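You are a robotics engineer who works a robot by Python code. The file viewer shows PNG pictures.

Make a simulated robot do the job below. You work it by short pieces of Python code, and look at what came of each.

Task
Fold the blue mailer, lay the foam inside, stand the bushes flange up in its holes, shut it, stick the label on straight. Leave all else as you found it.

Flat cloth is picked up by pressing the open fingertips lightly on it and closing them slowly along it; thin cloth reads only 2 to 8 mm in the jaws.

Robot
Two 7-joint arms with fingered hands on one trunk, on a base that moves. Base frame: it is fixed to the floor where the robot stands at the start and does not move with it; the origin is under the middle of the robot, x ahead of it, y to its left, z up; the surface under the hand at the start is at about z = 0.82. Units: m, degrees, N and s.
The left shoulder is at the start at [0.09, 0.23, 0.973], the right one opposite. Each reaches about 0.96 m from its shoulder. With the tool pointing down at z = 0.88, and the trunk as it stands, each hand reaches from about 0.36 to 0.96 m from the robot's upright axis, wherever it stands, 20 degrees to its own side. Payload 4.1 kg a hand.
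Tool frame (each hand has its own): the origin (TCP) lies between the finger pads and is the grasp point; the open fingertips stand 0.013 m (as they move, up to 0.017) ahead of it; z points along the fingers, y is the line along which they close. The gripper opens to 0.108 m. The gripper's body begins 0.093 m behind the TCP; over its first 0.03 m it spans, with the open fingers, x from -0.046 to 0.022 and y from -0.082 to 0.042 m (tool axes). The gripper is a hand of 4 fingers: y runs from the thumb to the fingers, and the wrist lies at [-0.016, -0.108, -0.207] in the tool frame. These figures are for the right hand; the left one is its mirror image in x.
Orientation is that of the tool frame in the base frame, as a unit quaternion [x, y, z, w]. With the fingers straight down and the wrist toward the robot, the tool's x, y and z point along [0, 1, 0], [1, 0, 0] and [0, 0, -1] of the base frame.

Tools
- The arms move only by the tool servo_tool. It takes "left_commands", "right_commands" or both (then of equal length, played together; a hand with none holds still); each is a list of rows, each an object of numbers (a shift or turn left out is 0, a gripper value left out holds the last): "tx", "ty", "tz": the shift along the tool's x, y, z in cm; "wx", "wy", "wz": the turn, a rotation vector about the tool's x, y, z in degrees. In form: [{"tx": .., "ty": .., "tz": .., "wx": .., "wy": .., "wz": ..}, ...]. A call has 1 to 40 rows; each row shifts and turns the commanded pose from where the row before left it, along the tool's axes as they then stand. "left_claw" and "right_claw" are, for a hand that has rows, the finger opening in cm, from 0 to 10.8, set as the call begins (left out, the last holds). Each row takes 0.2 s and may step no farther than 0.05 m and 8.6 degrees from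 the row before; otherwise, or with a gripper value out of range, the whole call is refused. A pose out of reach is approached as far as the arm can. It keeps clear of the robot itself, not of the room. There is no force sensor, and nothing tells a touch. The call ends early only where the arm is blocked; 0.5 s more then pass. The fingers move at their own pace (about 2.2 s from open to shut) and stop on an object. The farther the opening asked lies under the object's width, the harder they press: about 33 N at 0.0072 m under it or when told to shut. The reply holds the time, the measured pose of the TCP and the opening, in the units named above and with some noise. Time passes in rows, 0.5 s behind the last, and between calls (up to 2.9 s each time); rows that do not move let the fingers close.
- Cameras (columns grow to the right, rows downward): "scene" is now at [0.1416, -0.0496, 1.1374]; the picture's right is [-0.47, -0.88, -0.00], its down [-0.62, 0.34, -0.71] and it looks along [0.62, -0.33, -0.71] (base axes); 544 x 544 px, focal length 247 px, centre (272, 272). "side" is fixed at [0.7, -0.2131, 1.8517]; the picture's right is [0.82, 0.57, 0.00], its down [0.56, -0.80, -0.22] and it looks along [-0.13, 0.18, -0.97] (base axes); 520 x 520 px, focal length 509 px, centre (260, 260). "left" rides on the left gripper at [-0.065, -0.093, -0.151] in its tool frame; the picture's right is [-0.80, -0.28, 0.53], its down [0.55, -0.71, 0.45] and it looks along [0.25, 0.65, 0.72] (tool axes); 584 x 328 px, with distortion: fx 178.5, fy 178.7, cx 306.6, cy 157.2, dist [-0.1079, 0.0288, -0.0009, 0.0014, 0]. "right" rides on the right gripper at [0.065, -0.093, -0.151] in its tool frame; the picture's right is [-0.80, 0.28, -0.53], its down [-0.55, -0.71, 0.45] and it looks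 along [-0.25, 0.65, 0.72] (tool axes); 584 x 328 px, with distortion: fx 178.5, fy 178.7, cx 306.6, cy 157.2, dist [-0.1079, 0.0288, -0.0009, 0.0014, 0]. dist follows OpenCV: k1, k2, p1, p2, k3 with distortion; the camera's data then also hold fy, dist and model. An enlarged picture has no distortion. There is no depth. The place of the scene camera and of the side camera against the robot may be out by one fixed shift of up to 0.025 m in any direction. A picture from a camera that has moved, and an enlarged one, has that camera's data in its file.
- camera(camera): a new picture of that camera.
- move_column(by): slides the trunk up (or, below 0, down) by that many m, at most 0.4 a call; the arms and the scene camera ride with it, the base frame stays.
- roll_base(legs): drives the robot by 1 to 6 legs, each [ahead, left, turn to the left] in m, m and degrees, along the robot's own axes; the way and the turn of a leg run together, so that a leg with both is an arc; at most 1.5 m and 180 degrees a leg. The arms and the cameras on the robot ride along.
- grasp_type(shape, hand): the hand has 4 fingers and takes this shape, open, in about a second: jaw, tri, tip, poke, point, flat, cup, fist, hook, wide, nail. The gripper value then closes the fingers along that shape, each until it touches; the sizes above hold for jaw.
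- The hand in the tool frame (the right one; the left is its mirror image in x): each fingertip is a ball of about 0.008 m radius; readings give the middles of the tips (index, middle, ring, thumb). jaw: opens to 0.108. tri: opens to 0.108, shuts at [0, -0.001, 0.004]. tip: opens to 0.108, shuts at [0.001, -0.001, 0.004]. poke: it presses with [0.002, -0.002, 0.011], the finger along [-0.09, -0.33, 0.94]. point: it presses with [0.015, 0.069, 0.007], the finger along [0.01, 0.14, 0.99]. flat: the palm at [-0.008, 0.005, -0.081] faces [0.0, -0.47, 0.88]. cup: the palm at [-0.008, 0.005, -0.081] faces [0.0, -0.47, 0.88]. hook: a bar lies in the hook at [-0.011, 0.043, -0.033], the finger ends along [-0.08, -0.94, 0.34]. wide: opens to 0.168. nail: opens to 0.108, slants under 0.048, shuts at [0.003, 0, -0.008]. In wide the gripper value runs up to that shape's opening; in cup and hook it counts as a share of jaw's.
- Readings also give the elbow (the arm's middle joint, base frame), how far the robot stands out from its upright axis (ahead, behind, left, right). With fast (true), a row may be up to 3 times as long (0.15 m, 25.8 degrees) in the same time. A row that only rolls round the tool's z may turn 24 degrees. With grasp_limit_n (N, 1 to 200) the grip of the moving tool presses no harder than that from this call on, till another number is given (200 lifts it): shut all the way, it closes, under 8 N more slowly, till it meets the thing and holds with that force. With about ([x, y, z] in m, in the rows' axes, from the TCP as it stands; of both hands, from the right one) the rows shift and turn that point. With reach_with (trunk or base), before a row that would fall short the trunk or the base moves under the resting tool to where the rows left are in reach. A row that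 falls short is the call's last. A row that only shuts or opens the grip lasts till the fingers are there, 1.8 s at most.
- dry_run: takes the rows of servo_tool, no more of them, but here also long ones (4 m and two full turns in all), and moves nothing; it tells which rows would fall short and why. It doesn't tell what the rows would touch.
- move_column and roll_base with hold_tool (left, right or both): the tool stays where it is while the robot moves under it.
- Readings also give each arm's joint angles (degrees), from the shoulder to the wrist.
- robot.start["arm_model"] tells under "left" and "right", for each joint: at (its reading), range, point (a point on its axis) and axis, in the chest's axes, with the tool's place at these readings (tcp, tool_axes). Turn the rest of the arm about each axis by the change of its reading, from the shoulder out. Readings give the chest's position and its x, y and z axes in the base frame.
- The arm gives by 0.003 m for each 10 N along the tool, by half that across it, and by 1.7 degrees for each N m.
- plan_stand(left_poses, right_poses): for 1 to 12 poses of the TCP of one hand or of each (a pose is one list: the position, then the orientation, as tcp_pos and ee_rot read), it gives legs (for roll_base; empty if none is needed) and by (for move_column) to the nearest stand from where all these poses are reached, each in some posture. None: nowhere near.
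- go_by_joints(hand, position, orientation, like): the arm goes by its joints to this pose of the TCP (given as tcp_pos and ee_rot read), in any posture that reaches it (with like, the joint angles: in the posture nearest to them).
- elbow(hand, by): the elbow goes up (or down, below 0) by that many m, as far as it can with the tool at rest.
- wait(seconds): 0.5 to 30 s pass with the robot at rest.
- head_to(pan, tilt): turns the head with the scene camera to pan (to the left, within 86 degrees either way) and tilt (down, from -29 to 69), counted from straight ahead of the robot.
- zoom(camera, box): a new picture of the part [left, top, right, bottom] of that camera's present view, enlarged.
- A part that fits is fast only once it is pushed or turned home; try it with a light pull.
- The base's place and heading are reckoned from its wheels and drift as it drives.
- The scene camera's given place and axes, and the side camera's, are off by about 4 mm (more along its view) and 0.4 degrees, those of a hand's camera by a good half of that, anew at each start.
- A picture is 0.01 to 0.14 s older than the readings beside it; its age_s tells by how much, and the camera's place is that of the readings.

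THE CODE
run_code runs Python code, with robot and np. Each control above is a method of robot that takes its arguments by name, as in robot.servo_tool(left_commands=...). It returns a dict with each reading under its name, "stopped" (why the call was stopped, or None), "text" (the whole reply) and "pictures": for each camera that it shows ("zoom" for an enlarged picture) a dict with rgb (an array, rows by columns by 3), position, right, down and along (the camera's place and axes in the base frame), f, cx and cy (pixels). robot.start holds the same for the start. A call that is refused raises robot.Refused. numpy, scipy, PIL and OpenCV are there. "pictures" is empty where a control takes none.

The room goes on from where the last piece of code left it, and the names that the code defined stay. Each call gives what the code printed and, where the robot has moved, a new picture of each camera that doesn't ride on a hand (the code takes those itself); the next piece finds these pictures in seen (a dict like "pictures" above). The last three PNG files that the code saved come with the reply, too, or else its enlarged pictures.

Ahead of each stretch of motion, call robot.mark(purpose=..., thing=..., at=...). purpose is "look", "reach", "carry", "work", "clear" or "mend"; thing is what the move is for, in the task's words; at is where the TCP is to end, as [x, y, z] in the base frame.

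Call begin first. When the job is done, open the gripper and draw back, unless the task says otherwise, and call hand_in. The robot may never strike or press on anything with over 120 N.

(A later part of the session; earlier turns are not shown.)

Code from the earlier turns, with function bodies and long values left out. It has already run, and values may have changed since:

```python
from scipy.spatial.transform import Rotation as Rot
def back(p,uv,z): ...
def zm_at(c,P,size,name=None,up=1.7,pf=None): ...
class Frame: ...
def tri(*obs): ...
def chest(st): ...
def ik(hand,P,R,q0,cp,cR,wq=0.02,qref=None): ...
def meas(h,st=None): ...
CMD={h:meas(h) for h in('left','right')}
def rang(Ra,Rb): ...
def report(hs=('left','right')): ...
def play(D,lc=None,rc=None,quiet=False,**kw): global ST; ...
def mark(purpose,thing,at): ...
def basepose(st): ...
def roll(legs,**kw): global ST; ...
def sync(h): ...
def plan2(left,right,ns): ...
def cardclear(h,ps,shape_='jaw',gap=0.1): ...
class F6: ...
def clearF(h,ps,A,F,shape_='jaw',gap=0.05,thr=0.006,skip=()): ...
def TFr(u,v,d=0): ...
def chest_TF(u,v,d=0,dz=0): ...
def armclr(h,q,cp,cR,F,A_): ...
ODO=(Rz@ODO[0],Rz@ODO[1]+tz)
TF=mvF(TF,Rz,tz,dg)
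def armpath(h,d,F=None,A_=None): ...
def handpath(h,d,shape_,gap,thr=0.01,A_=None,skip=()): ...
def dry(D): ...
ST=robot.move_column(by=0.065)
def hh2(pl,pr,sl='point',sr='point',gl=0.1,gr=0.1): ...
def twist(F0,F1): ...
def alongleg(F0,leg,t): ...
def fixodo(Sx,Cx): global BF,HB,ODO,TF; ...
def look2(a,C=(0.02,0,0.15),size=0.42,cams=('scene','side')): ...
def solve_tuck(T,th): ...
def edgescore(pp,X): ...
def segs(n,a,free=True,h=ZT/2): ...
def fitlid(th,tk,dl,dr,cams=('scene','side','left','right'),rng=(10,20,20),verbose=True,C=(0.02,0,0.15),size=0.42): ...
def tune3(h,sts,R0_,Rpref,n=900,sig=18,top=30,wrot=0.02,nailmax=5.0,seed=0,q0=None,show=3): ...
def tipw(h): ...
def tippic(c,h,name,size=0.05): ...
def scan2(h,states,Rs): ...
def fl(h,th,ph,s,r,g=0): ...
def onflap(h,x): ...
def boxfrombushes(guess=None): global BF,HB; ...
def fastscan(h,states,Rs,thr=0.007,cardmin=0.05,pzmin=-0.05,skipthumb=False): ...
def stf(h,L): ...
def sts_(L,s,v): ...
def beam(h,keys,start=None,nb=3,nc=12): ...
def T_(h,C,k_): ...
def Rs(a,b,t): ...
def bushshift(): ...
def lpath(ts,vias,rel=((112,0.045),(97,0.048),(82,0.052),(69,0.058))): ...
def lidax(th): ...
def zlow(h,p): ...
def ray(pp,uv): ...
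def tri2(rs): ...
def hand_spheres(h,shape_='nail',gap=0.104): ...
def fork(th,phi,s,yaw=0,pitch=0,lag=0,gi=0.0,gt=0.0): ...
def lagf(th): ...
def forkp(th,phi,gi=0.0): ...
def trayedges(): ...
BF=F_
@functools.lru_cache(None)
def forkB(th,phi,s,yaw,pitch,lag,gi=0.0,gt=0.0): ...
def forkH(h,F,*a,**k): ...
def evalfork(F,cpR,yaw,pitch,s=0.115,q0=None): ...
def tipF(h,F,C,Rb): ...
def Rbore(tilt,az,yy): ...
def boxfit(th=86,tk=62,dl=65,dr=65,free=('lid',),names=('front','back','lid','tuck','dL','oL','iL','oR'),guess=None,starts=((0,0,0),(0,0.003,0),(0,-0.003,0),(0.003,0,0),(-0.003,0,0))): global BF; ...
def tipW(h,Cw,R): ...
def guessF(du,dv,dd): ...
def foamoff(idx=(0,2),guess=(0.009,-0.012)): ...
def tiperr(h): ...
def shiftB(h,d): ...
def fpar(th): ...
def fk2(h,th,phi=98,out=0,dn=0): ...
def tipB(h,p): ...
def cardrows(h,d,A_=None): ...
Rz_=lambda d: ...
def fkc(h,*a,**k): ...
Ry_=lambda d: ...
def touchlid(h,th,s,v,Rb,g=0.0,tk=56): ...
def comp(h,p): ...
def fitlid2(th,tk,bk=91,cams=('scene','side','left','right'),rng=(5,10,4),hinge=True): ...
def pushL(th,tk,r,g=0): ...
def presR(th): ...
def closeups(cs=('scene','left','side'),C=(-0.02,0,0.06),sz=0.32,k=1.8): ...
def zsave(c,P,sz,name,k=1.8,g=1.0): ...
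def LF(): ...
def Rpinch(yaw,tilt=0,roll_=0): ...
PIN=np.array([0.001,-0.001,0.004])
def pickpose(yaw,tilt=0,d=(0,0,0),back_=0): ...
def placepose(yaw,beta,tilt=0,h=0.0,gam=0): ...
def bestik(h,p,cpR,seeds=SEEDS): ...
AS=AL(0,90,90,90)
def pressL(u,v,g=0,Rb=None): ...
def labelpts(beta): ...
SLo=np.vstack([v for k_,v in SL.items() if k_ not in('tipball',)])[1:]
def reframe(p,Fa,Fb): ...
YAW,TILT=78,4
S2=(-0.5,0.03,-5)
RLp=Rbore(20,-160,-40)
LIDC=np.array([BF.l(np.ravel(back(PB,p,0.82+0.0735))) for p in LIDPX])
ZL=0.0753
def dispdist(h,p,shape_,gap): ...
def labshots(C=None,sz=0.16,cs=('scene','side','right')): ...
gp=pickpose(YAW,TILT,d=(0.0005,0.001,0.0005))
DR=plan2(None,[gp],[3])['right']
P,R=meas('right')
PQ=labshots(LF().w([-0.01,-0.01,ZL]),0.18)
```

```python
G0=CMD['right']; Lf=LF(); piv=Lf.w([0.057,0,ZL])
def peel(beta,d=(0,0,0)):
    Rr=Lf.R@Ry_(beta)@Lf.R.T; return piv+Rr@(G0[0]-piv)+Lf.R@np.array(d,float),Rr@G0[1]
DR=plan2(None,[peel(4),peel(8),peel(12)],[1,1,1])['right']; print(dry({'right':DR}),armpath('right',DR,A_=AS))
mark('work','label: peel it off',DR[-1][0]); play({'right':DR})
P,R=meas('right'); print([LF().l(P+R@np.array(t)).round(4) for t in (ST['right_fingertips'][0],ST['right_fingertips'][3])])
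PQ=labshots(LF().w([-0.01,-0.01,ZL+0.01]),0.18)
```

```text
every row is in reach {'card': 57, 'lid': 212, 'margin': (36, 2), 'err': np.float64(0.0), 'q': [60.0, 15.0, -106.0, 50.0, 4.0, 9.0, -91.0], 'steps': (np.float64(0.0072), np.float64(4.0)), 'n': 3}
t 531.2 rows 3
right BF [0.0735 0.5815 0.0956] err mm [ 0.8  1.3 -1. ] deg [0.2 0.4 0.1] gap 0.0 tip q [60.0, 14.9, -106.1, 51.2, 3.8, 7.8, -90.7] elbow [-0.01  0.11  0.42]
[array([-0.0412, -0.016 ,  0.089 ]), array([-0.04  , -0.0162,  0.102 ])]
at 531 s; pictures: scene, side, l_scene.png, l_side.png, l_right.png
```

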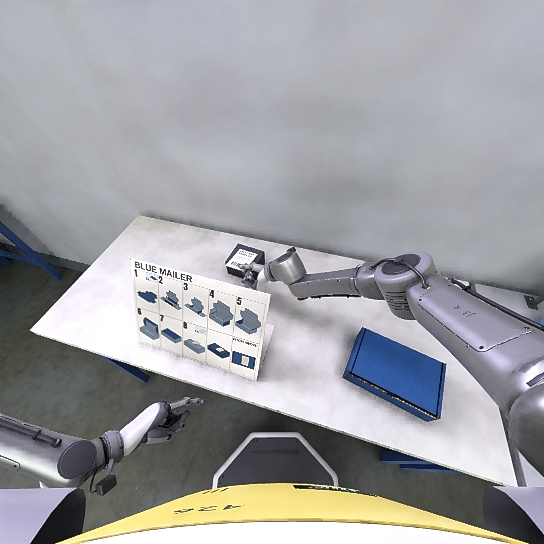

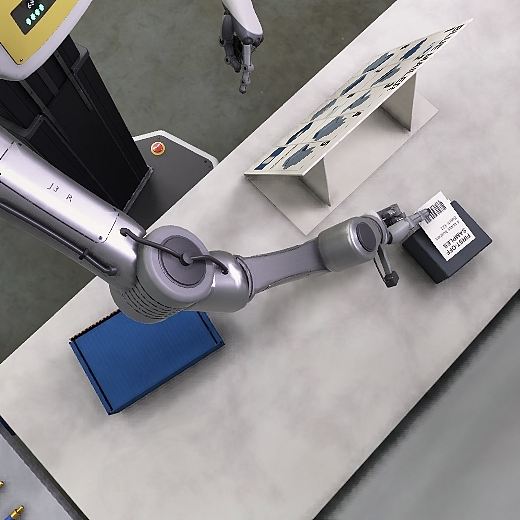

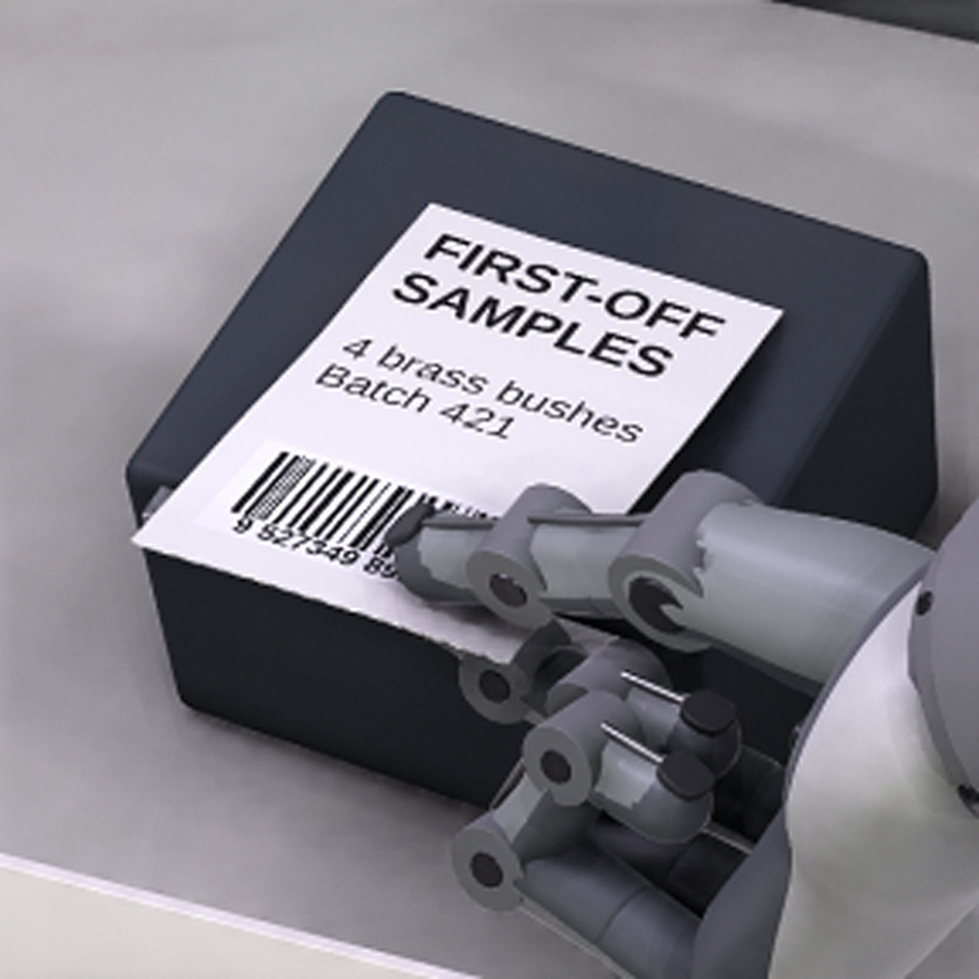

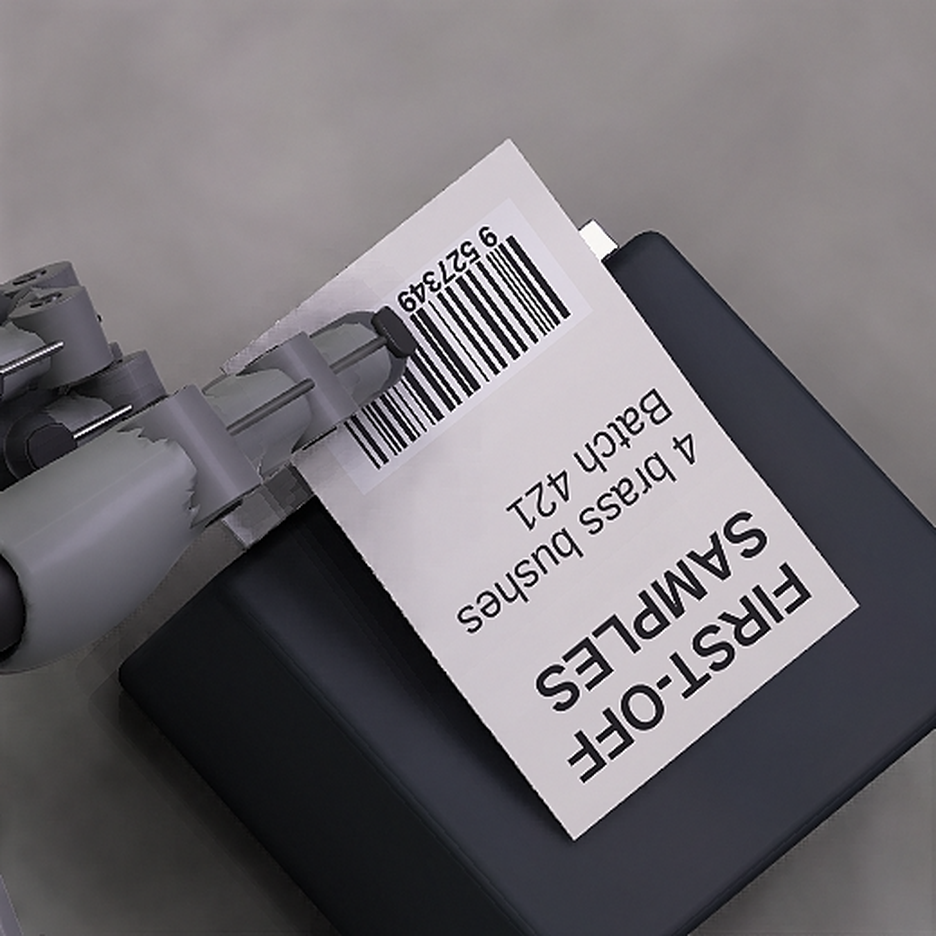

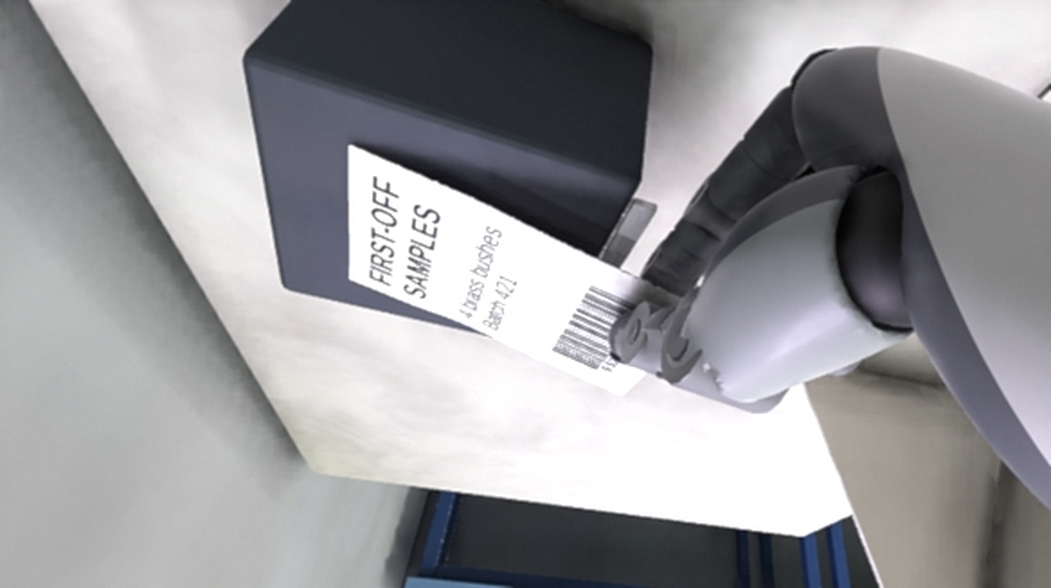

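```python
DR=plan2(None,[peel(13,(0,-0.003,0.03)),peel(14,(-0.012,-0.05,0.09)),peel(15,(-0.03,-0.12,0.125))],[3,3,3])['right']; print(dry({'right':DR}),armpath('right',DR,A_=AS),[cardclear('right',p,'tip',0.0) for p in DR])
mark('carry','label',DR[-1][0]); play({'right':DR})
P,R=meas('right'); print(TF.l(P),ST['right_fingertips'])
PQ=labshots(P+R@np.array([0.035,0,0.02]),0.2)
```

```text
every row is in reach {'card': 68, 'lid': 239, 'margin': (38, 2), 'err': np.float64(0.0), 'q': [70.0, 43.0, -109.0, 95.0, -2.0, -4.0, -82.0], 'steps': (np.float64(0.0298), np.float64(0.3)), 'n': 9} [79, 78, 78, 79, 83, 87, 81, 74, 71]
t 533.5 rows 9
right BF [0.0572 0.4581 0.2286] err mm [-0.5  0.4  1.8] deg [-0.   0.4  0.2] gap 0.0 tip q [71.0, 43.1, -109.6, 95.8, -3.8, -4.8, -78.8] elbow [ 0.08 -0.02  0.54]
[0.1675 0.4038 0.2286] [[0.0024, 0.0058, 0.0046], [-0.01, -0.0028, -0.0623], [-0.0272, -0.0056, -0.0709], [0.001, -0.0071, 0.0032]]
at 534 s; pictures: scene, side, l_scene.png, l_side.png, l_right.png
```

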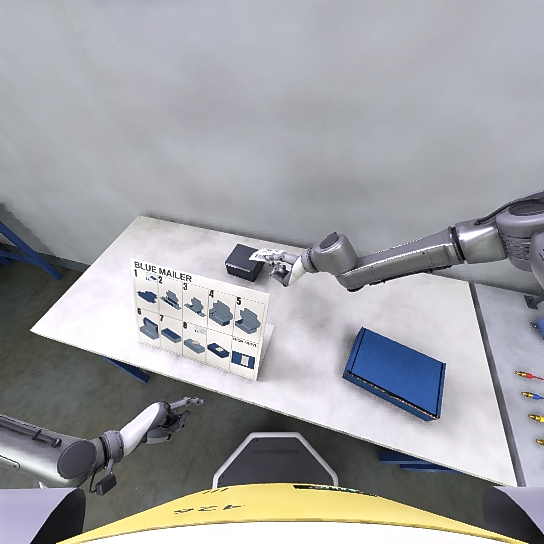

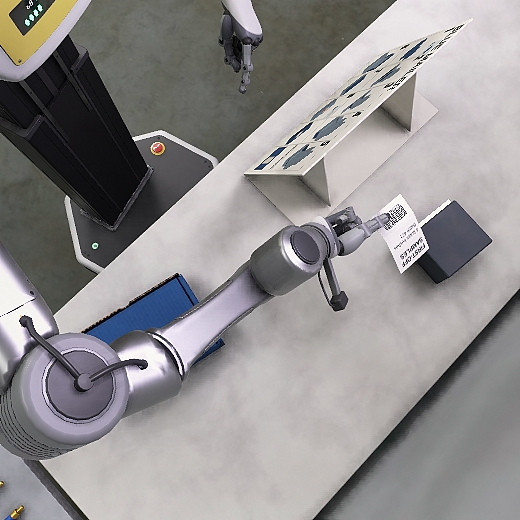

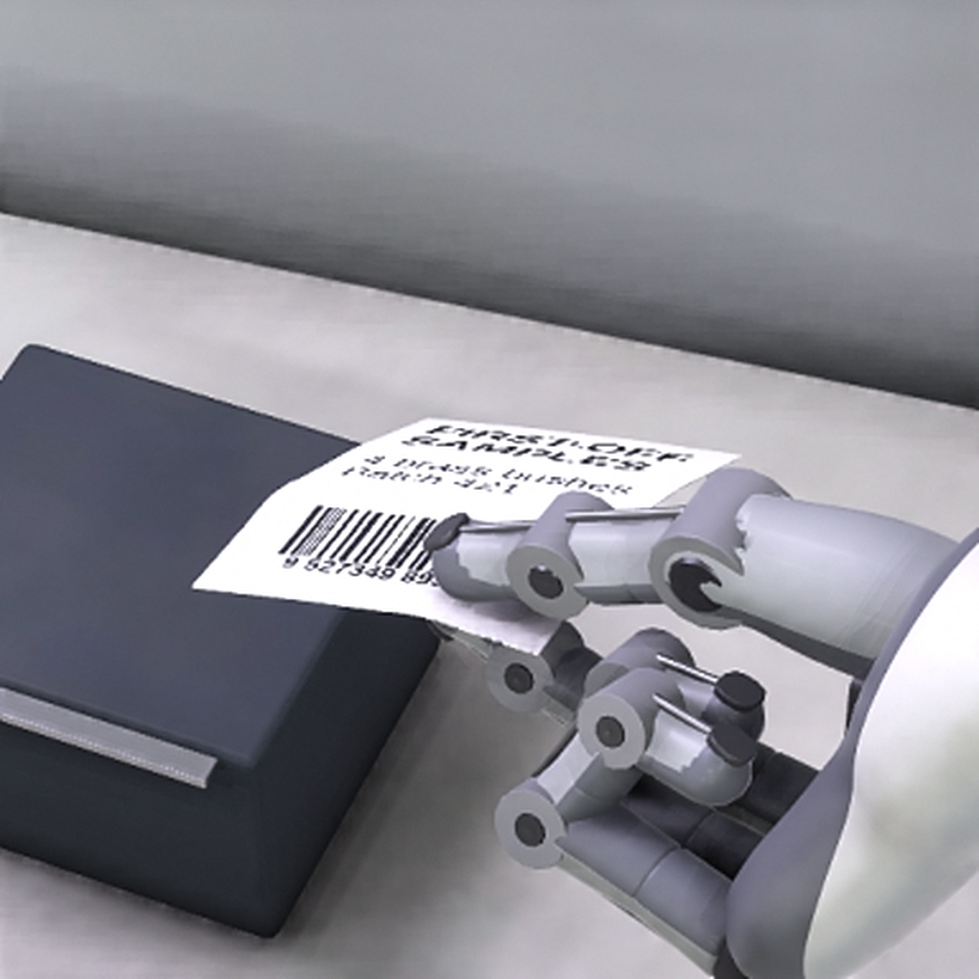

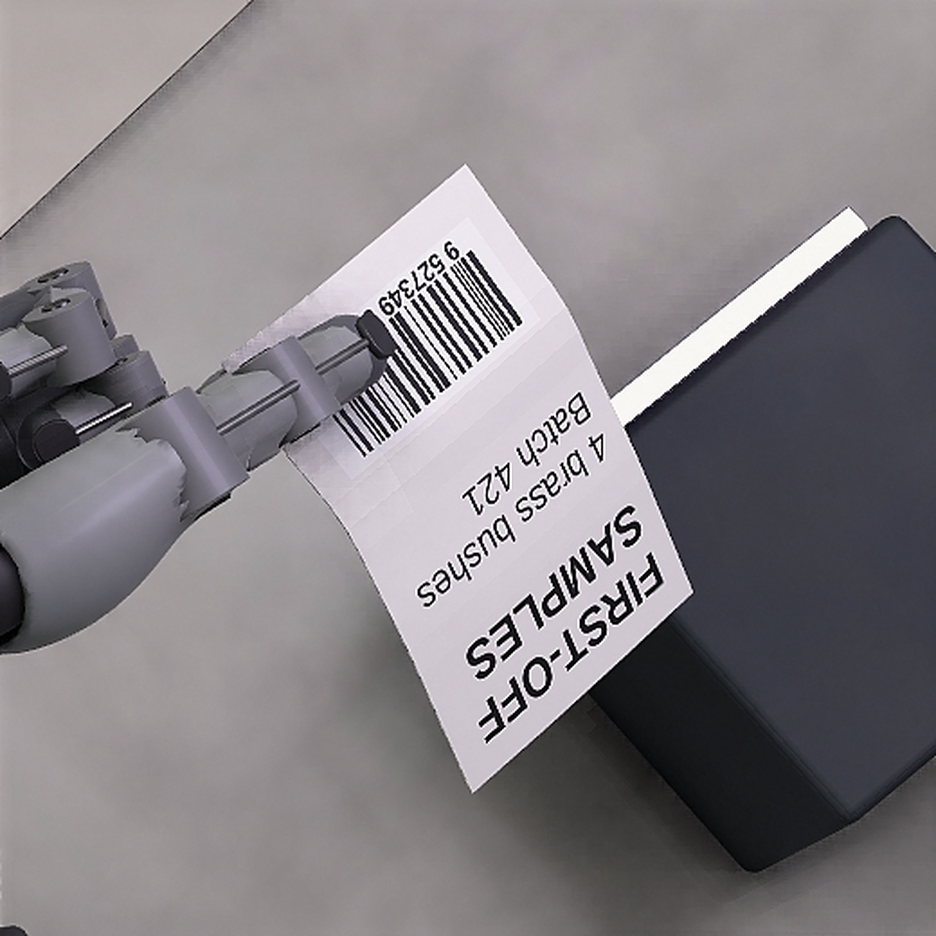

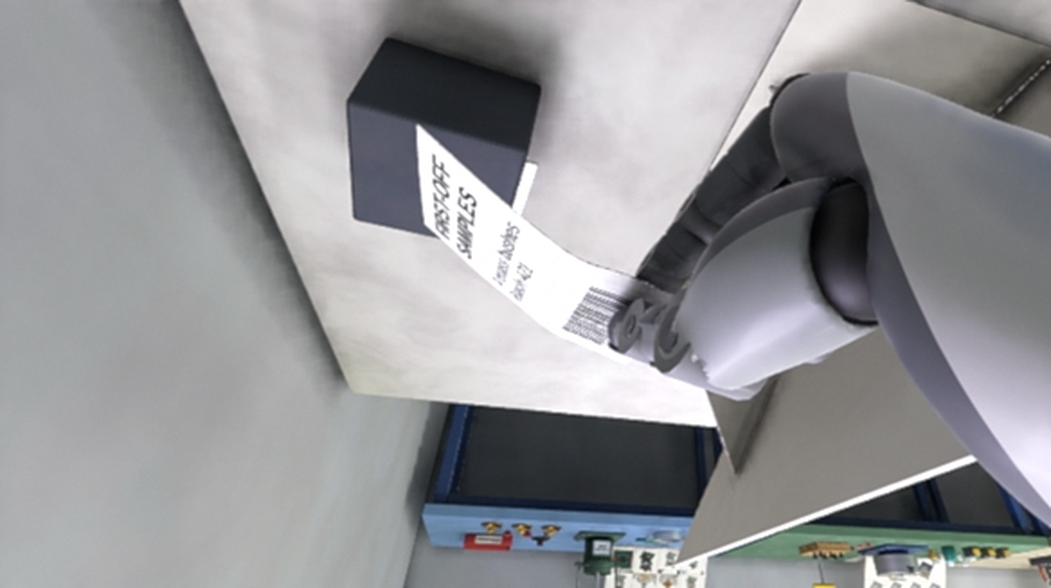

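```python
def trin(PQ,obs,k=1.8):
    X,e=tri(*[(PQ[c],np.array(uv)/k) for c,uv in obs.items()]); return X,e
P,R=meas('right'); pin=P+R@PIN; LS={}
for n,o in dict(nearL=dict(scene=(192,586),side=(464,163)),nearR=dict(scene=(545,655),side=(222,368)),kinkL=dict(scene=(273,492),side=(566,305),right=(563,332)),kinkR=dict(side=(333,510),right=(585,262)),farL=dict(scene=(427,418),side=(693,592),right=(424,226)),farR=dict(scene=(741,454),side=(472,793),right=(416,122))).items():
    X,e=trin(PQ,o); LS[n]=(X-P)@R; print(n,'rel pinch (label frame)',(Lf.R.T@(X-pin)).round(4),e)
print(np.linalg.norm(LS['farL']-LS['farR']),np.linalg.norm(LS['nearL']-LS['kinkL']),np.linalg.norm(LS['farL']-LS['kinkL']))
```

```text
nearL rel pinch (label frame) [-0.016   0.0514 -0.0061] [0.0005 0.0005]
nearR rel pinch (label frame) [-0.0132 -0.0236  0.0033] [0.0001 0.0001]
kinkL rel pinch (label frame) [ 0.0189  0.0501 -0.015 ] [0.0014 0.0019 0.0029]
kinkR rel pinch (label frame) [ 0.0251 -0.0231 -0.0042] [0.0012 0.0012]
farL rel pinch (label frame) [ 0.0856  0.0454 -0.0547] [0.0005 0.0006 0.0006]
farR rel pinch (label frame) [ 0.0887 -0.0285 -0.0409] [0.0008 0.0007 0.0006]
0.07526041386954109 0.036048294082627295 0.07775844689686215
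at 534 s; pictures: none, as the robot has not moved
```

```python
b,Rb_=basepose(ST); F0=Frame(b[0],b[1],np.degrees(np.arctan2(Rb_[1,0],Rb_[0,0]))); FS2=TFr(*S2); leg=twist(F0,FS2); print(leg)
out=[]
for t in np.linspace(0,1,6):
    Ft=alongleg(F0,leg,t); cpR_=chest_TF(*TF.l(Ft.o)[:2],Ft.deg-TF.deg)
    out.append([min(cardclear(h,reframe(CMD[h],F0,Ft),s_,0.0),armclr(h,np.array(ST[h+'_joint angles']),*cpR_,BF,AS)[0]) for h,s_ in(('left','point'),('right','tip'))])
print(out); assert np.min(out)>50
mark('carry','label',reframe(CMD['right'],F0,FS2)[0]); roll([leg]); report(); sync('left'); sync('right')
PBs=zsave('scene',BF.w([0,0,0.07]),0.34,'l_box.png'); PBd=zsave('side',BF.w([0.04,0,0.1]),0.42,'l_side.png')
```

```text
[-0.0731555192255089, -0.16640508999023368, -20.962710092680787]
[[125, 71], [115, 111], [107, 162], [112, 224], [123, 287], [138, 355]]
None [0.0077, -0.1264, -14.9]
left BF [-0.3276  0.1963  0.0805] err mm [-5.2 -4.9 -0.8] deg [ 0.1  0.1 -0. ] gap 0.1038 point q [39.6, 70.3, -124.5, 132.0, 115.7, 43.7, -23.0] elbow [-0.36  0.55  0.5 ]
right BF [0.1229 0.0626 0.2273] err mm [-5.4 -4.1  0.5] deg [-0.1  0.2  0.2] gap 0.0 tip q [70.9, 43.1, -109.6, 95.7, -3.8, -4.7, -78.9] elbow [-0.03 -0.39  0.54]
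at 536 s; pictures: scene, side, l_box.png, l_side.png
```

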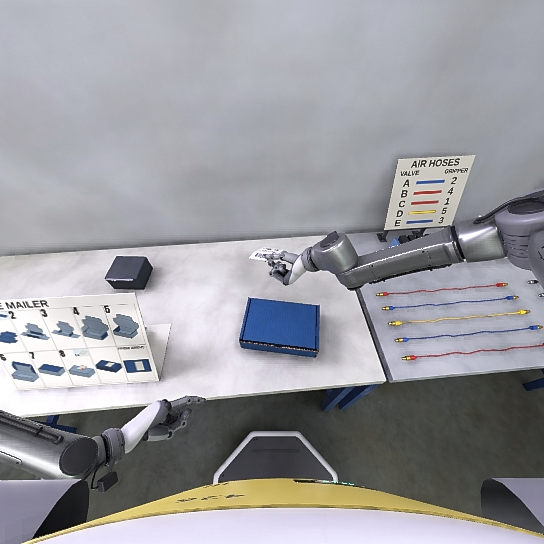

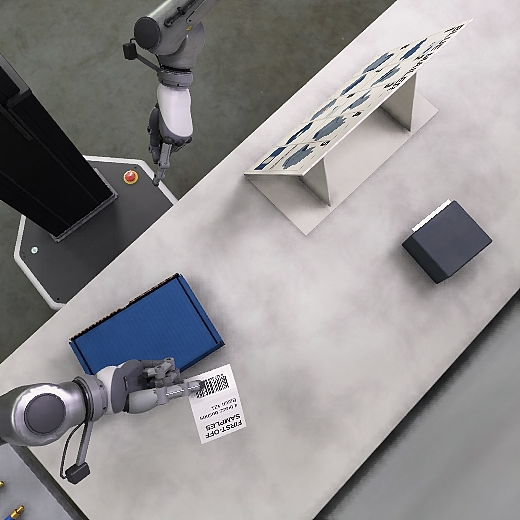

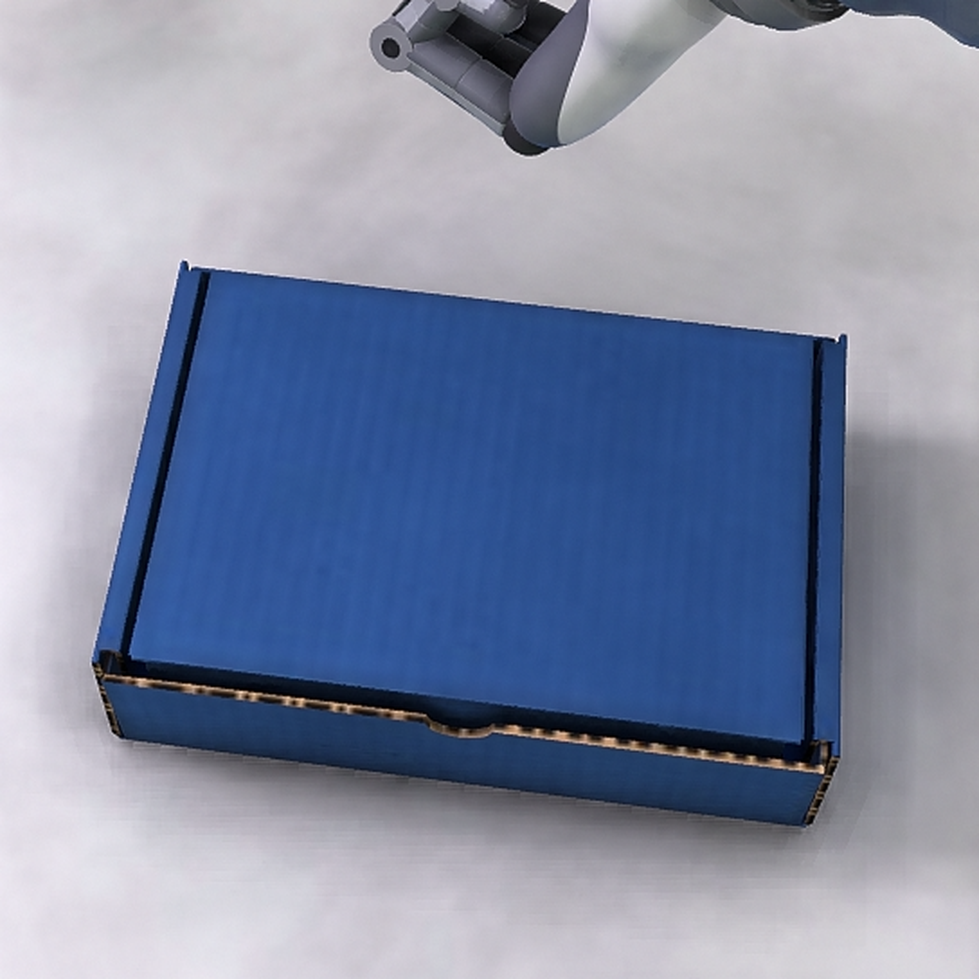

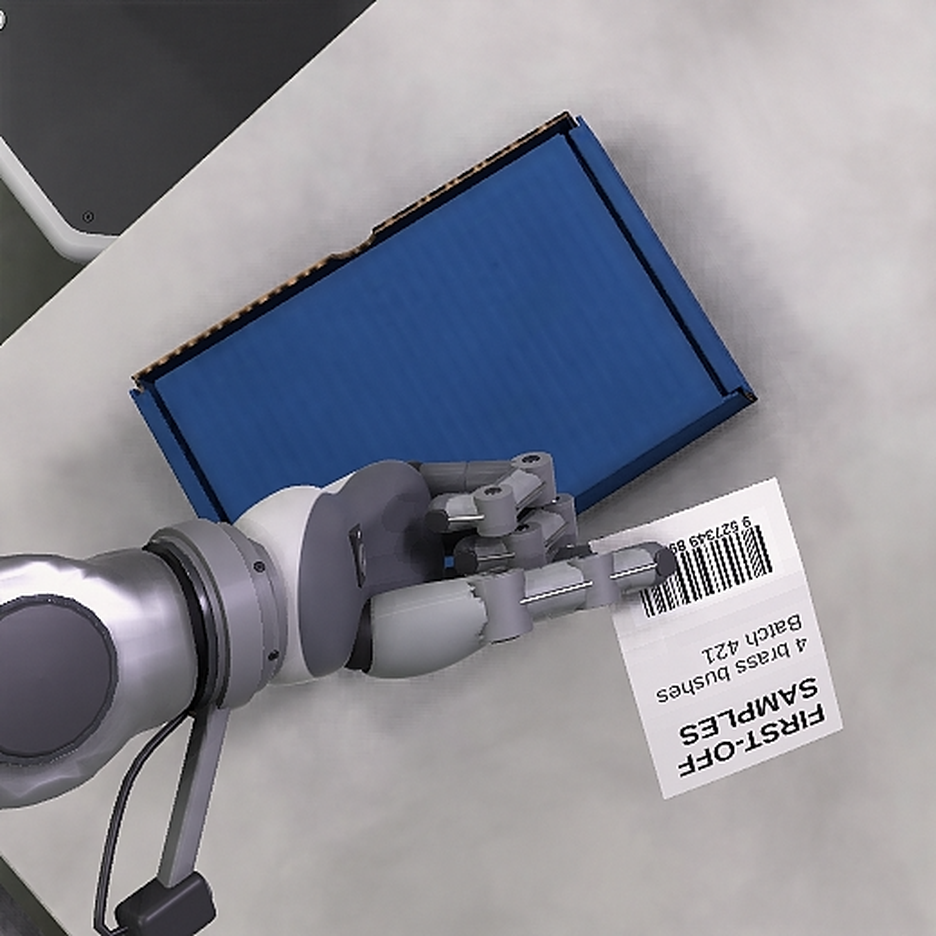

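```python
ZLID=0.0735
Cb=[np.ravel(back(PBs,np.array(p)/1.8,0.82+ZLID)) for p in ((131,658),(804,742),(813,338),(211,272))]
Sb=[np.ravel(back(PBd,np.array(p)/1.8,0.82+ZLID)) for p in ((561,133),(155,382))]+[BF.w(LIDC[2]),np.ravel(back(PBd,np.array((722,393))/1.8,0.82+ZLID))]
print([BF.l(c)[:2].round(4) for c in Cb],[BF.l(c)[:2].round(4) for c in Sb],sep='\n')
P,R=meas('right'); PQ=labshots(P+R@np.array([0.015,0.0,-0.015]),0.22)
```

```text
[array([-0.077 ,  0.1104]), array([-0.0757, -0.1092]), array([ 0.0735, -0.108 ]), array([0.072 , 0.1118])]
[array([-0.0768,  0.1118]), array([-0.076 , -0.1078]), array([ 0.0707, -0.1131]), array([0.0698, 0.1131])]
at 536 s; pictures: l_scene.png, l_side.png, l_right.png
```

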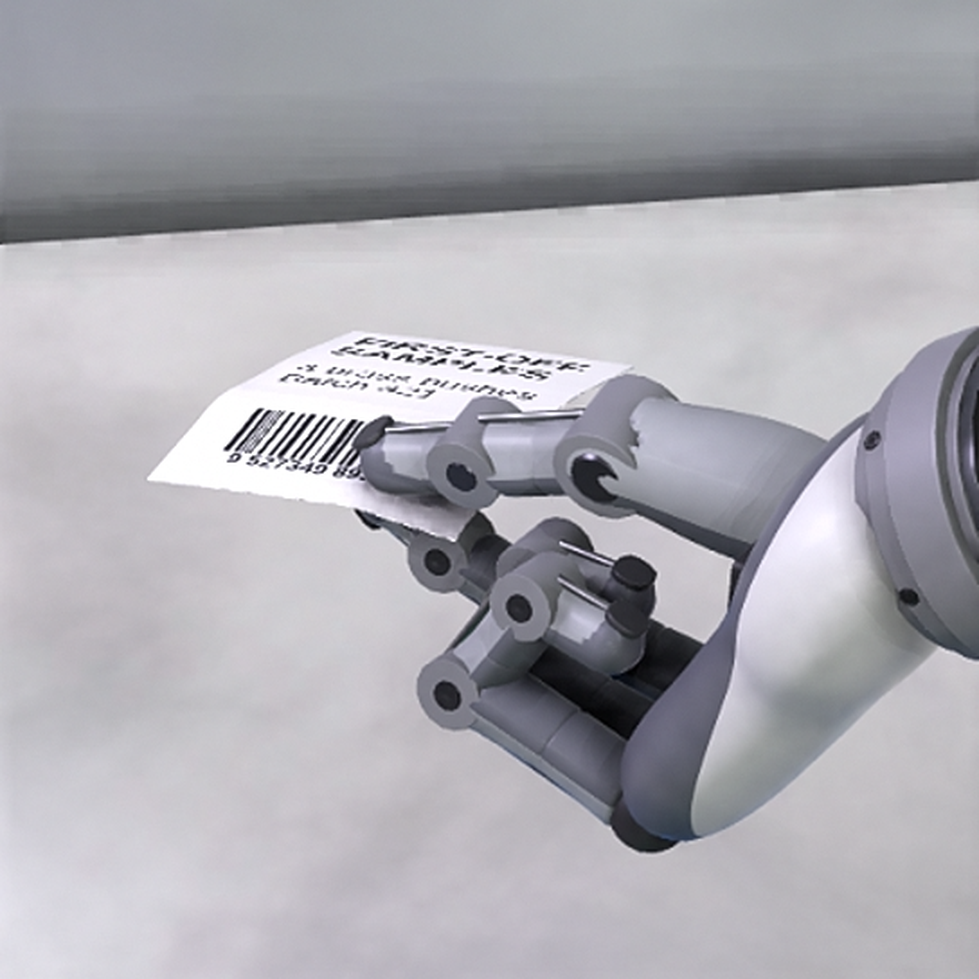

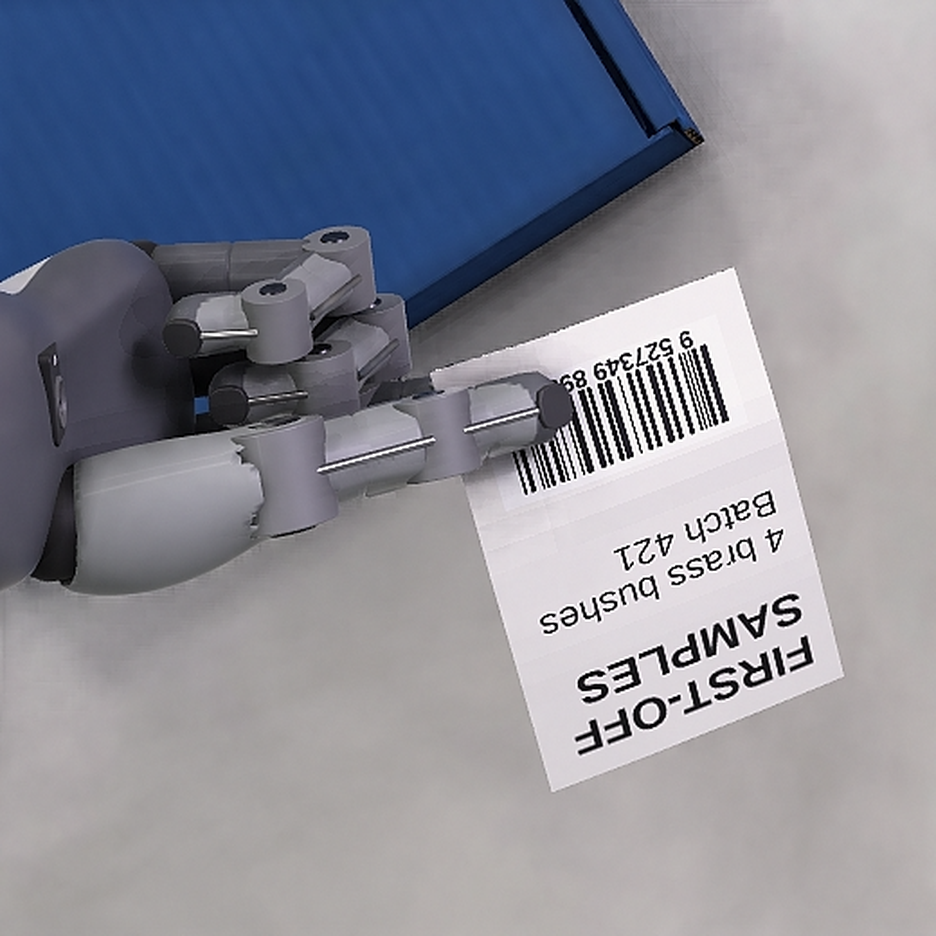

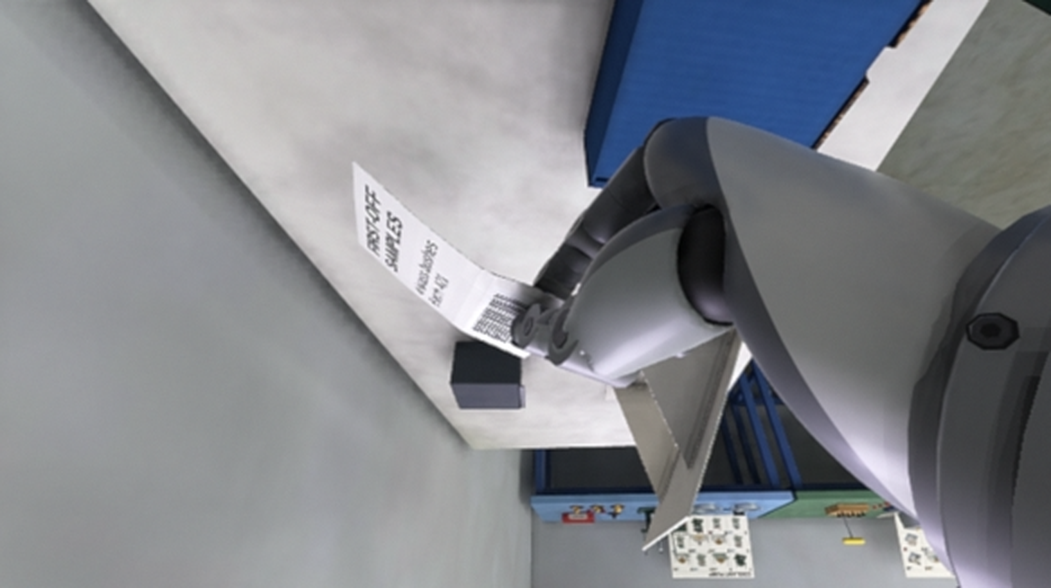

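```python
fixodo(np.array(Sb[:2])[:,:2],np.array(Cb[:2])[:,:2]) if False else None
sh=np.array([*(np.array(Cb[:2])-np.array(Sb[:2])).mean(0)[:2],0]); ODO=(ODO[0],ODO[1]+sh); TF=Frame(TF.o[0]+sh[0],TF.o[1]+sh[1],TF.deg)
Cw=np.array(Cb); ax=Cw[2]+Cw[3]-Cw[0]-Cw[1]; ay=Cw[0]+Cw[3]-Cw[1]-Cw[2]; dg=(np.degrees(np.arctan2(ax[1],ax[0]))*0.4+(np.degrees(np.arctan2(ay[1],ay[0]))-90)*0.6); print(dg-BF.deg)
BF=Frame(*Cw.mean(0)[:2],dg)   # now the lid's own frame
P,R=meas('right'); PQ['side']=zm_at('side',P+R@np.array([0.015,0.0,-0.015]),0.22)
pQ=dict(PQ); 
for n,o in dict(rPIP=dict(scene=(447,695),side=(334,236)),rDIP=dict(scene=(518,607),side=(271,290)),tIP=dict(scene=(461,477),side=(427,396)),rMCP=dict(scene=(648,815),side=(135,268))).items():
    X,e=trin(PQ,o); print(n,((X-P)@R).round(4),e)
for n,o in dict(nearL=dict(scene=(147,479),side=(735,267)),nearR=dict(scene=(462,540),side=(431,371)),kinkL=dict(scene=(219,395),side=(781,420),right=(470,336)),farL=dict(scene=(353,331),side=(843,676),right=(359,243)),farR=dict(scene=(662,363),side=(552,791),right=(353,162))).items():
    X,e=trin(PQ,o); print(n,((X-P)@R).round(4),LS[n].round(4),e); LS[n]=(X-P)@R
```

```text
0.4235536517567162
rPIP [-0.04    0.0145 -0.041 ] [0.0002 0.0002]
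rDIP [-0.0352 -0.0116 -0.0548] [0.0001 0.0001]
tIP [-0.0077 -0.0166 -0.0221] [0.0001 0.0001]
rMCP [-0.0353  0.0276 -0.0889] [0.0004 0.0004]
nearL [-0.0232  0.0047  0.0522] [-0.0236  0.0058  0.0518] [0. 0.]
nearR [-0.0082 -0.0002 -0.0219] [-0.0073  0.0011 -0.0219] [0.0011 0.0011]
kinkL [0.0124 0.0023 0.0587] [0.0119 0.0048 0.0582] [0.0001 0.0018 0.0019]
farL [0.0865 0.0243 0.0712] [0.0859 0.0247 0.0712] [0.0005 0.001  0.001 ]
farR [ 0.1012  0.0127 -0.0055] [ 0.1012  0.0157 -0.002 ] [0.004  0.0037 0.0008]
at 536 s; pictures: 3464_zoom.png
```

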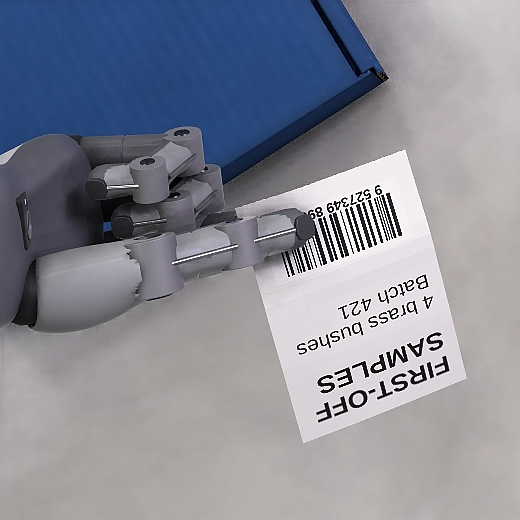

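```python
LS['farR']=np.array([0.1012,0.0157,-0.002])
dv=(LS['nearL']-LS['nearR'])/0.0757+(LS['farL']-LS['farR'])/0.0753; dv/=np.linalg.norm(dv); da=LS['kinkL']-LS['nearL']; da-=dv*(da@dv); da/=np.linalg.norm(da); Tl=np.stack([da,dv,np.cross(da,dv)],1)
print(Tl.round(3),'pinch in label',((PIN-LS['nearL'])@Tl).round(4))
aP=float((PIN-LS['nearL'])@da); bP=0.038+float((PIN-LS['nearL'])@dv); L1_=0.038-aP; print(aP,bP)
def chain(beta,h=None):
    """slopes of strips 2,3 (deg), drop and reach from the pinch; far edge resting at drop h if given"""
    b=np.radians(beta)
    def E(x):
        z1=L1_*np.sin(b); z2=z1+0.038*np.sin(x[0]); z3=z2+0.038*np.sin(x[1])
        return 0.5*0.214*((x[0]-b)**2+(x[1]-x[0])**2)-((z1+z2)/2+(z2+z3)/2)+(0 if h is None else 1e5*max(0,z3-h)**2)
    from scipy.optimize import minimize
    x=minimize(E,[b,b],method='Nelder-Mead',options=dict(xatol=1e-5,fatol=1e-12)).x
    return np.degrees(x).round(1),round(L1_*np.sin(b)+0.038*np.sin(x).sum(),4),round(L1_*np.cos(b)+0.038*np.cos(x).sum(),4)
TGT=np.array([0.0,-0.0205]); CORR=dict(yaw=0.0,roll=0.0,du=0.0,dv=0.0)
def laypose(beta,h,reach):
    Rl=Rz_(CORR['yaw'])@Rot.from_euler('x',CORR['roll'],degrees=True).as_matrix()@Ry_(beta); far=np.array([TGT[0]+0.057+CORR['du'],TGT[1]+CORR['dv'],ZLID])
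    C=far+Rz_(CORR['yaw'])@np.array([-reach,bP,h]); R=BF.R@Rl@Tl.T; return BF.w(C)-R@PIN,R
UND=np.array([(0.009,0.032,-0.085,0.011),(-0.011,0.032,-0.085,0.011),(-0.032,0.028,-0.089,0.01),(0.012,0.028,-0.1,0.012),(0.005,0.024,-0.043,0.009),(0.003,0.012,-0.017,0.0085),(0.068,-0.099,-0.158,0.02)])
def under(p): X=BF.l(UND[:,:3]@p[1].T+p[0]); z=X[:,2]-UND[:,3]-ZLID; return round(z.min(),4),int(z.argmin()),X[z.argmin()].round(3)
print('now',chain(15))
for beta,h in ((22,None),(30,0.055),(38,0.048),(45,0.043),(52,0.041)):
    c=chain(beta,h); p=laypose(beta,c[1],c[2]); psi=np.degrees(np.arcsin(min(1,(c[1]-L1_*np.sin(np.radians(beta)))/0.038))); q,e1,e2=ik('right',*p,np.array([50,54,-102,93,-27,25,-74.]),*chest(ST))
    print(beta,c,'flat reach',round(L1_*np.cos(np.radians(beta))+0.038*np.cos(np.radians(psi))+0.038,4),under(p),q.round(0),hh2(pressL(0.04,-0.02),p,'point','tip',0.1,0.0))
```

```text
[[ 0.977 -0.196 -0.079]
 [-0.062  0.089 -0.994]
 [ 0.202  0.976  0.075]] pinch in label [ 0.0142 -0.0523  0.0001]
0.014221058433110912 -0.014339509927770187
now (array([32. , 36.2]), np.float64(0.0487), np.float64(0.0859))
22 (array([37.9, 41.7]), np.float64(0.0575), np.float64(0.0804)) flat reach 0.06 (np.float64(0.0139), 0, array([-0.05 , -0.12 ,  0.098])) [ 37.  52. -89.  93. -27.  20. -86.] 55
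30 (array([35.3, 33.8]), np.float64(0.055), np.float64(0.0832)) flat reach 0.0586 (np.float64(0.0154), 0, array([-0.057, -0.12 ,  0.1  ])) [ 40.  51. -92.  92. -23.  24. -81.] 58
38 (array([30.4, 21.9]), np.float64(0.048), np.float64(0.0868)) flat reach 0.0749 (np.float64(0.0129), 0, array([-0.064, -0.12 ,  0.097])) [ 41.  50. -95.  90. -19.  29. -78.] 58
45 (array([27.3, 13.3]), np.float64(0.043), np.float64(0.0876)) flat reach 0.0824 (np.float64(0.0123), 0, array([-0.068, -0.12 ,  0.097])) [ 43.  49. -97.  87. -16.  35. -74.] 57
52 (array([26.4,  8.2]), np.float64(0.041), np.float64(0.0863)) flat reach 0.0834 (np.float64(0.0149), 0, array([-0.068, -0.12 ,  0.099])) [ 45.  48. -99.  84. -13.  40. -70.] 55
at 536 s; pictures: none, as the robot has not moved
```

```python
c=chain(22); hov=laypose(22,c[1]+0.012,c[2]); DR=plan2(None,[laypose(20,c[1]+0.05,c[2]-0.025),hov],[8,6])['right']
RL0=BF.R.T@CMD['left'][1]; print(tipB('left',CMD['left']))
WL=[T_('left',np.array(c_),Rs(RL0,RLp,t)) for c_,t in (((-0.17,0.125,0.145),0.4),((-0.05,0.105,0.16),0.8),((0.02,0.10,0.145),1))]
DL=plan2(WL,None,[6,4,4])['left']; D={'left':DL,'right':DR}
print(dry(D),cardrows('left',DL,AS),armpath('left',DL,A_=AS),armpath('right',DR,A_=AS),min(hh2(a,b,'point','tip',0.1,0) for a,b in zip(DL,DR)),handpath('left',DL,'point',0.1,0.02,AS)[0],min(under(p)[0] for p in DR))
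```

```text
[-0.2588  0.1772  0.0898]
every row is in reach [140, 140, 139, 138, 136, 137, 123, 103, 87, 79, 76, 78, 81, 86] {'card': 76, 'lid': 215, 'margin': (5, 5), 'err': np.float64(0.0), 'q': [95.0, 40.0, -134.0, 106.0, 156.0, 2.0, -34.0], 'steps': (np.float64(0.0374), np.float64(4.4)), 'n': 14} {'card': 431, 'lid': 115, 'margin': (40, 3), 'err': np.float64(0.0), 'q': [42.0, 53.0, -97.0, 98.0, -13.0, 15.0, -97.0], 'steps': (np.float64(0.0294), np.float64(2.1)), 'n': 14} 126 [] 0.0259
at 536 s; pictures: scene, side
```

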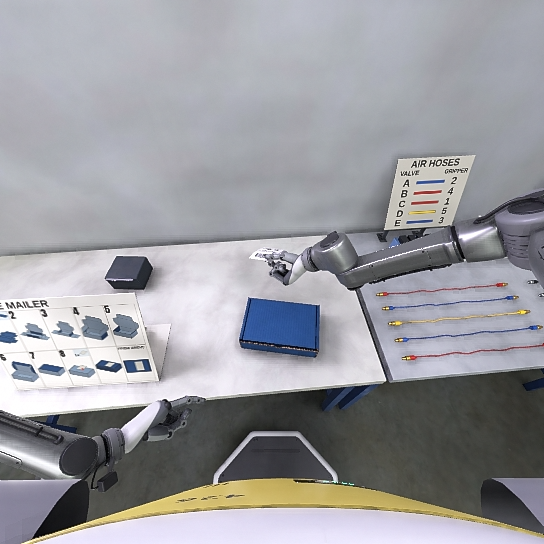

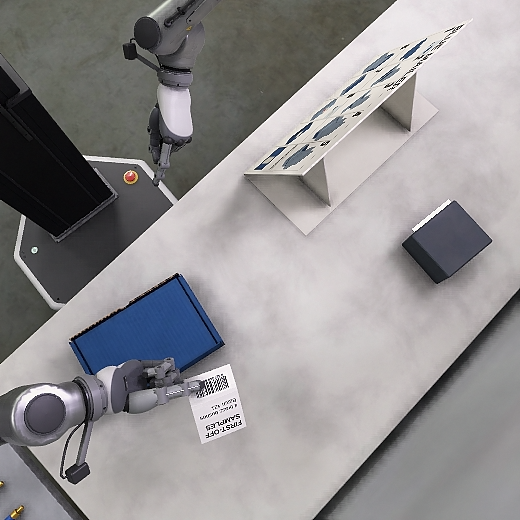

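```python
cF=chain(45,0.039); pF=laypose(45,cF[1],cF[2]); print(cF,under(pF))
def chainpts(beta,c):
    pts=[np.array([0.057,0.0])]
    for a_,L in((c[0][1],0.038),(c[0][0],0.038),(beta,0.038)):
        for i in range(4): pts.append(pts[-1]+L/4*np.array([-np.cos(np.radians(a_)),np.sin(np.radians(a_))]))
    return np.array([(p[0],TGT[1]+b_,ZLID+p[1]) for p in pts for b_ in np.linspace(-0.038,0.038,9)])
LPF=chainpts(45,cF); out=[]
for tilt,az in ((0,0),(12,-90),(12,-135),(22,-90),(22,-120),(32,-90),(32,-110)):
    for yy in (-15,-35,-55):
        Rb=Rbore(tilt,az,yy); p=pressL(0.04,-0.02,Rb=Rb); X=BF.l(SLo[1:,:3]@p[1].T+p[0]); dl=(np.linalg.norm(X[:,None]-LPF[None],axis=-1)-SLo[1:,3,None]).min()*1000
        c_=min([x[2] for x in clearF('left',p,AS,BF,'point',0.1,0.03) if x[0] not in('tipball','index')]+[30]); hh=hh2(p,pF,'point','tip',0.1,0.0)
        WL=[T_('left',np.array(cc),Rs(RL0,Rb,t)) for cc,t in (((-0.17,0.125,0.145),0.3),((-0.05,0.1,0.15),0.75),((0.02,0.09,0.135),1))]+[p]
        d=plan2(WL,None,[6,4,4,4])['left']; ap=armpath('left',d,A_=AS); print(tilt,az,yy,'label',round(dl),'lid',c_,'hh',hh,ap['card'],ap['margin'],ap['q'],round(rang(RL0,Rb)))
```

```text
(array([24.8,  9.5]), np.float64(0.039), np.float64(0.0888)) (np.float64(0.0083), 0, array([-0.069, -0.12 ,  0.093]))
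0 0 -15 label 1 lid 29 hh 22 111 (2, 3) [93.0, 9.0, -145.0, 105.0, 162.0, 47.0, -9.0] 39
0 0 -35 label 12 lid 29 hh 43 102 (2, 3) [95.0, 9.0, -145.0, 103.0, 162.0, 40.0, -23.0] 47
0 0 -55 label 16 lid 29 hh 54 70 (2, 5) [93.0, 17.0, -137.0, 98.0, 162.0, 24.0, -47.0] 61
12 -90 -15 label -2 lid 25 hh 30 111 (2, 3) [91.0, 9.0, -145.0, 105.0, 162.0, 51.0, -4.0] 28
12 -90 -35 label 6 lid 22 hh 48 68 (2, 5) [88.0, 18.0, -137.0, 103.0, 162.0, 41.0, -31.0] 38
12 -90 -55 label 14 lid 19 hh 57 22 (6, 4) [80.0, 29.0, -126.0, 98.0, 143.0, 21.0, -43.0] 54
12 -135 -15 label 10 lid 30 hh 30 103 (2, 3) [96.0, 9.0, -145.0, 103.0, 162.0, 35.0, 2.0] 30
12 -135 -35 label 15 lid 29 hh 49 76 (2, 5) [95.0, 12.0, -142.0, 101.0, 162.0, 31.0, -18.0] 39
12 -135 -55 label 16 lid 26 hh 61 37 (7, 4) [84.0, 27.0, -128.0, 95.0, 144.0, 11.0, -36.0] 54
22 -90 -15 label -6 lid 18 hh 34 97 (2, 5) [89.0, 8.0, -145.0, 104.0, 162.0, 55.0, 1.0] 18
22 -90 -35 label 2 lid 12 hh 51 41 (6, 4) [73.0, 31.0, -121.0, 101.0, 153.0, 33.0, -39.0] 32
22 -90 -55 label 9 lid 8 hh 60 -10 (7, 4) [68.0, 35.0, -117.0, 96.0, 119.0, 18.0, -29.0] 50
22 -120 -15 label 8 lid 29 hh 38 89 (2, 3) [95.0, 9.0, -145.0, 103.0, 162.0, 39.0, 6.0] 21
22 -120 -35 label 11 lid 21 hh 54 37 (6, 4) [81.0, 28.0, -126.0, 98.0, 156.0, 20.0, -31.0] 32
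22 -120 -55 label 14 lid 14 hh 64 -1 (7, 4) [67.0, 36.0, -109.0, 92.0, 123.0, -0.0, -28.0] 48
32 -90 -15 label -9 lid 6 hh 37 71 (3, 5) [68.0, 32.0, -115.0, 103.0, 161.0, 40.0, -31.0] 10
32 -90 -35 label -2 lid -1 hh 54 17 (6, 4) [64.0, 35.0, -114.0, 99.0, 136.0, 30.0, -28.0] 26
32 -90 -55 label 4 lid -5 hh 62 -31 (8, 4) [59.0, 36.0, -113.0, 91.0, 90.0, 24.0, -4.0] 45
32 -110 -15 label 3 lid 16 hh 43 55 (2, 5) [79.0, 28.0, -124.0, 101.0, 162.0, 29.0, -18.0] 12
32 -110 -35 label 6 lid 6 hh 57 6 (7, 4) [69.0, 35.0, -115.0, 97.0, 137.0, 17.0, -20.0] 25
32 -110 -55 label 9 lid -1 hh 65 -27 (8, 4) [64.0, 35.0, -120.0, 88.0, 76.0, 22.0, 22.0] 43
at 536 s; pictures: none, as the robot has not moved
```

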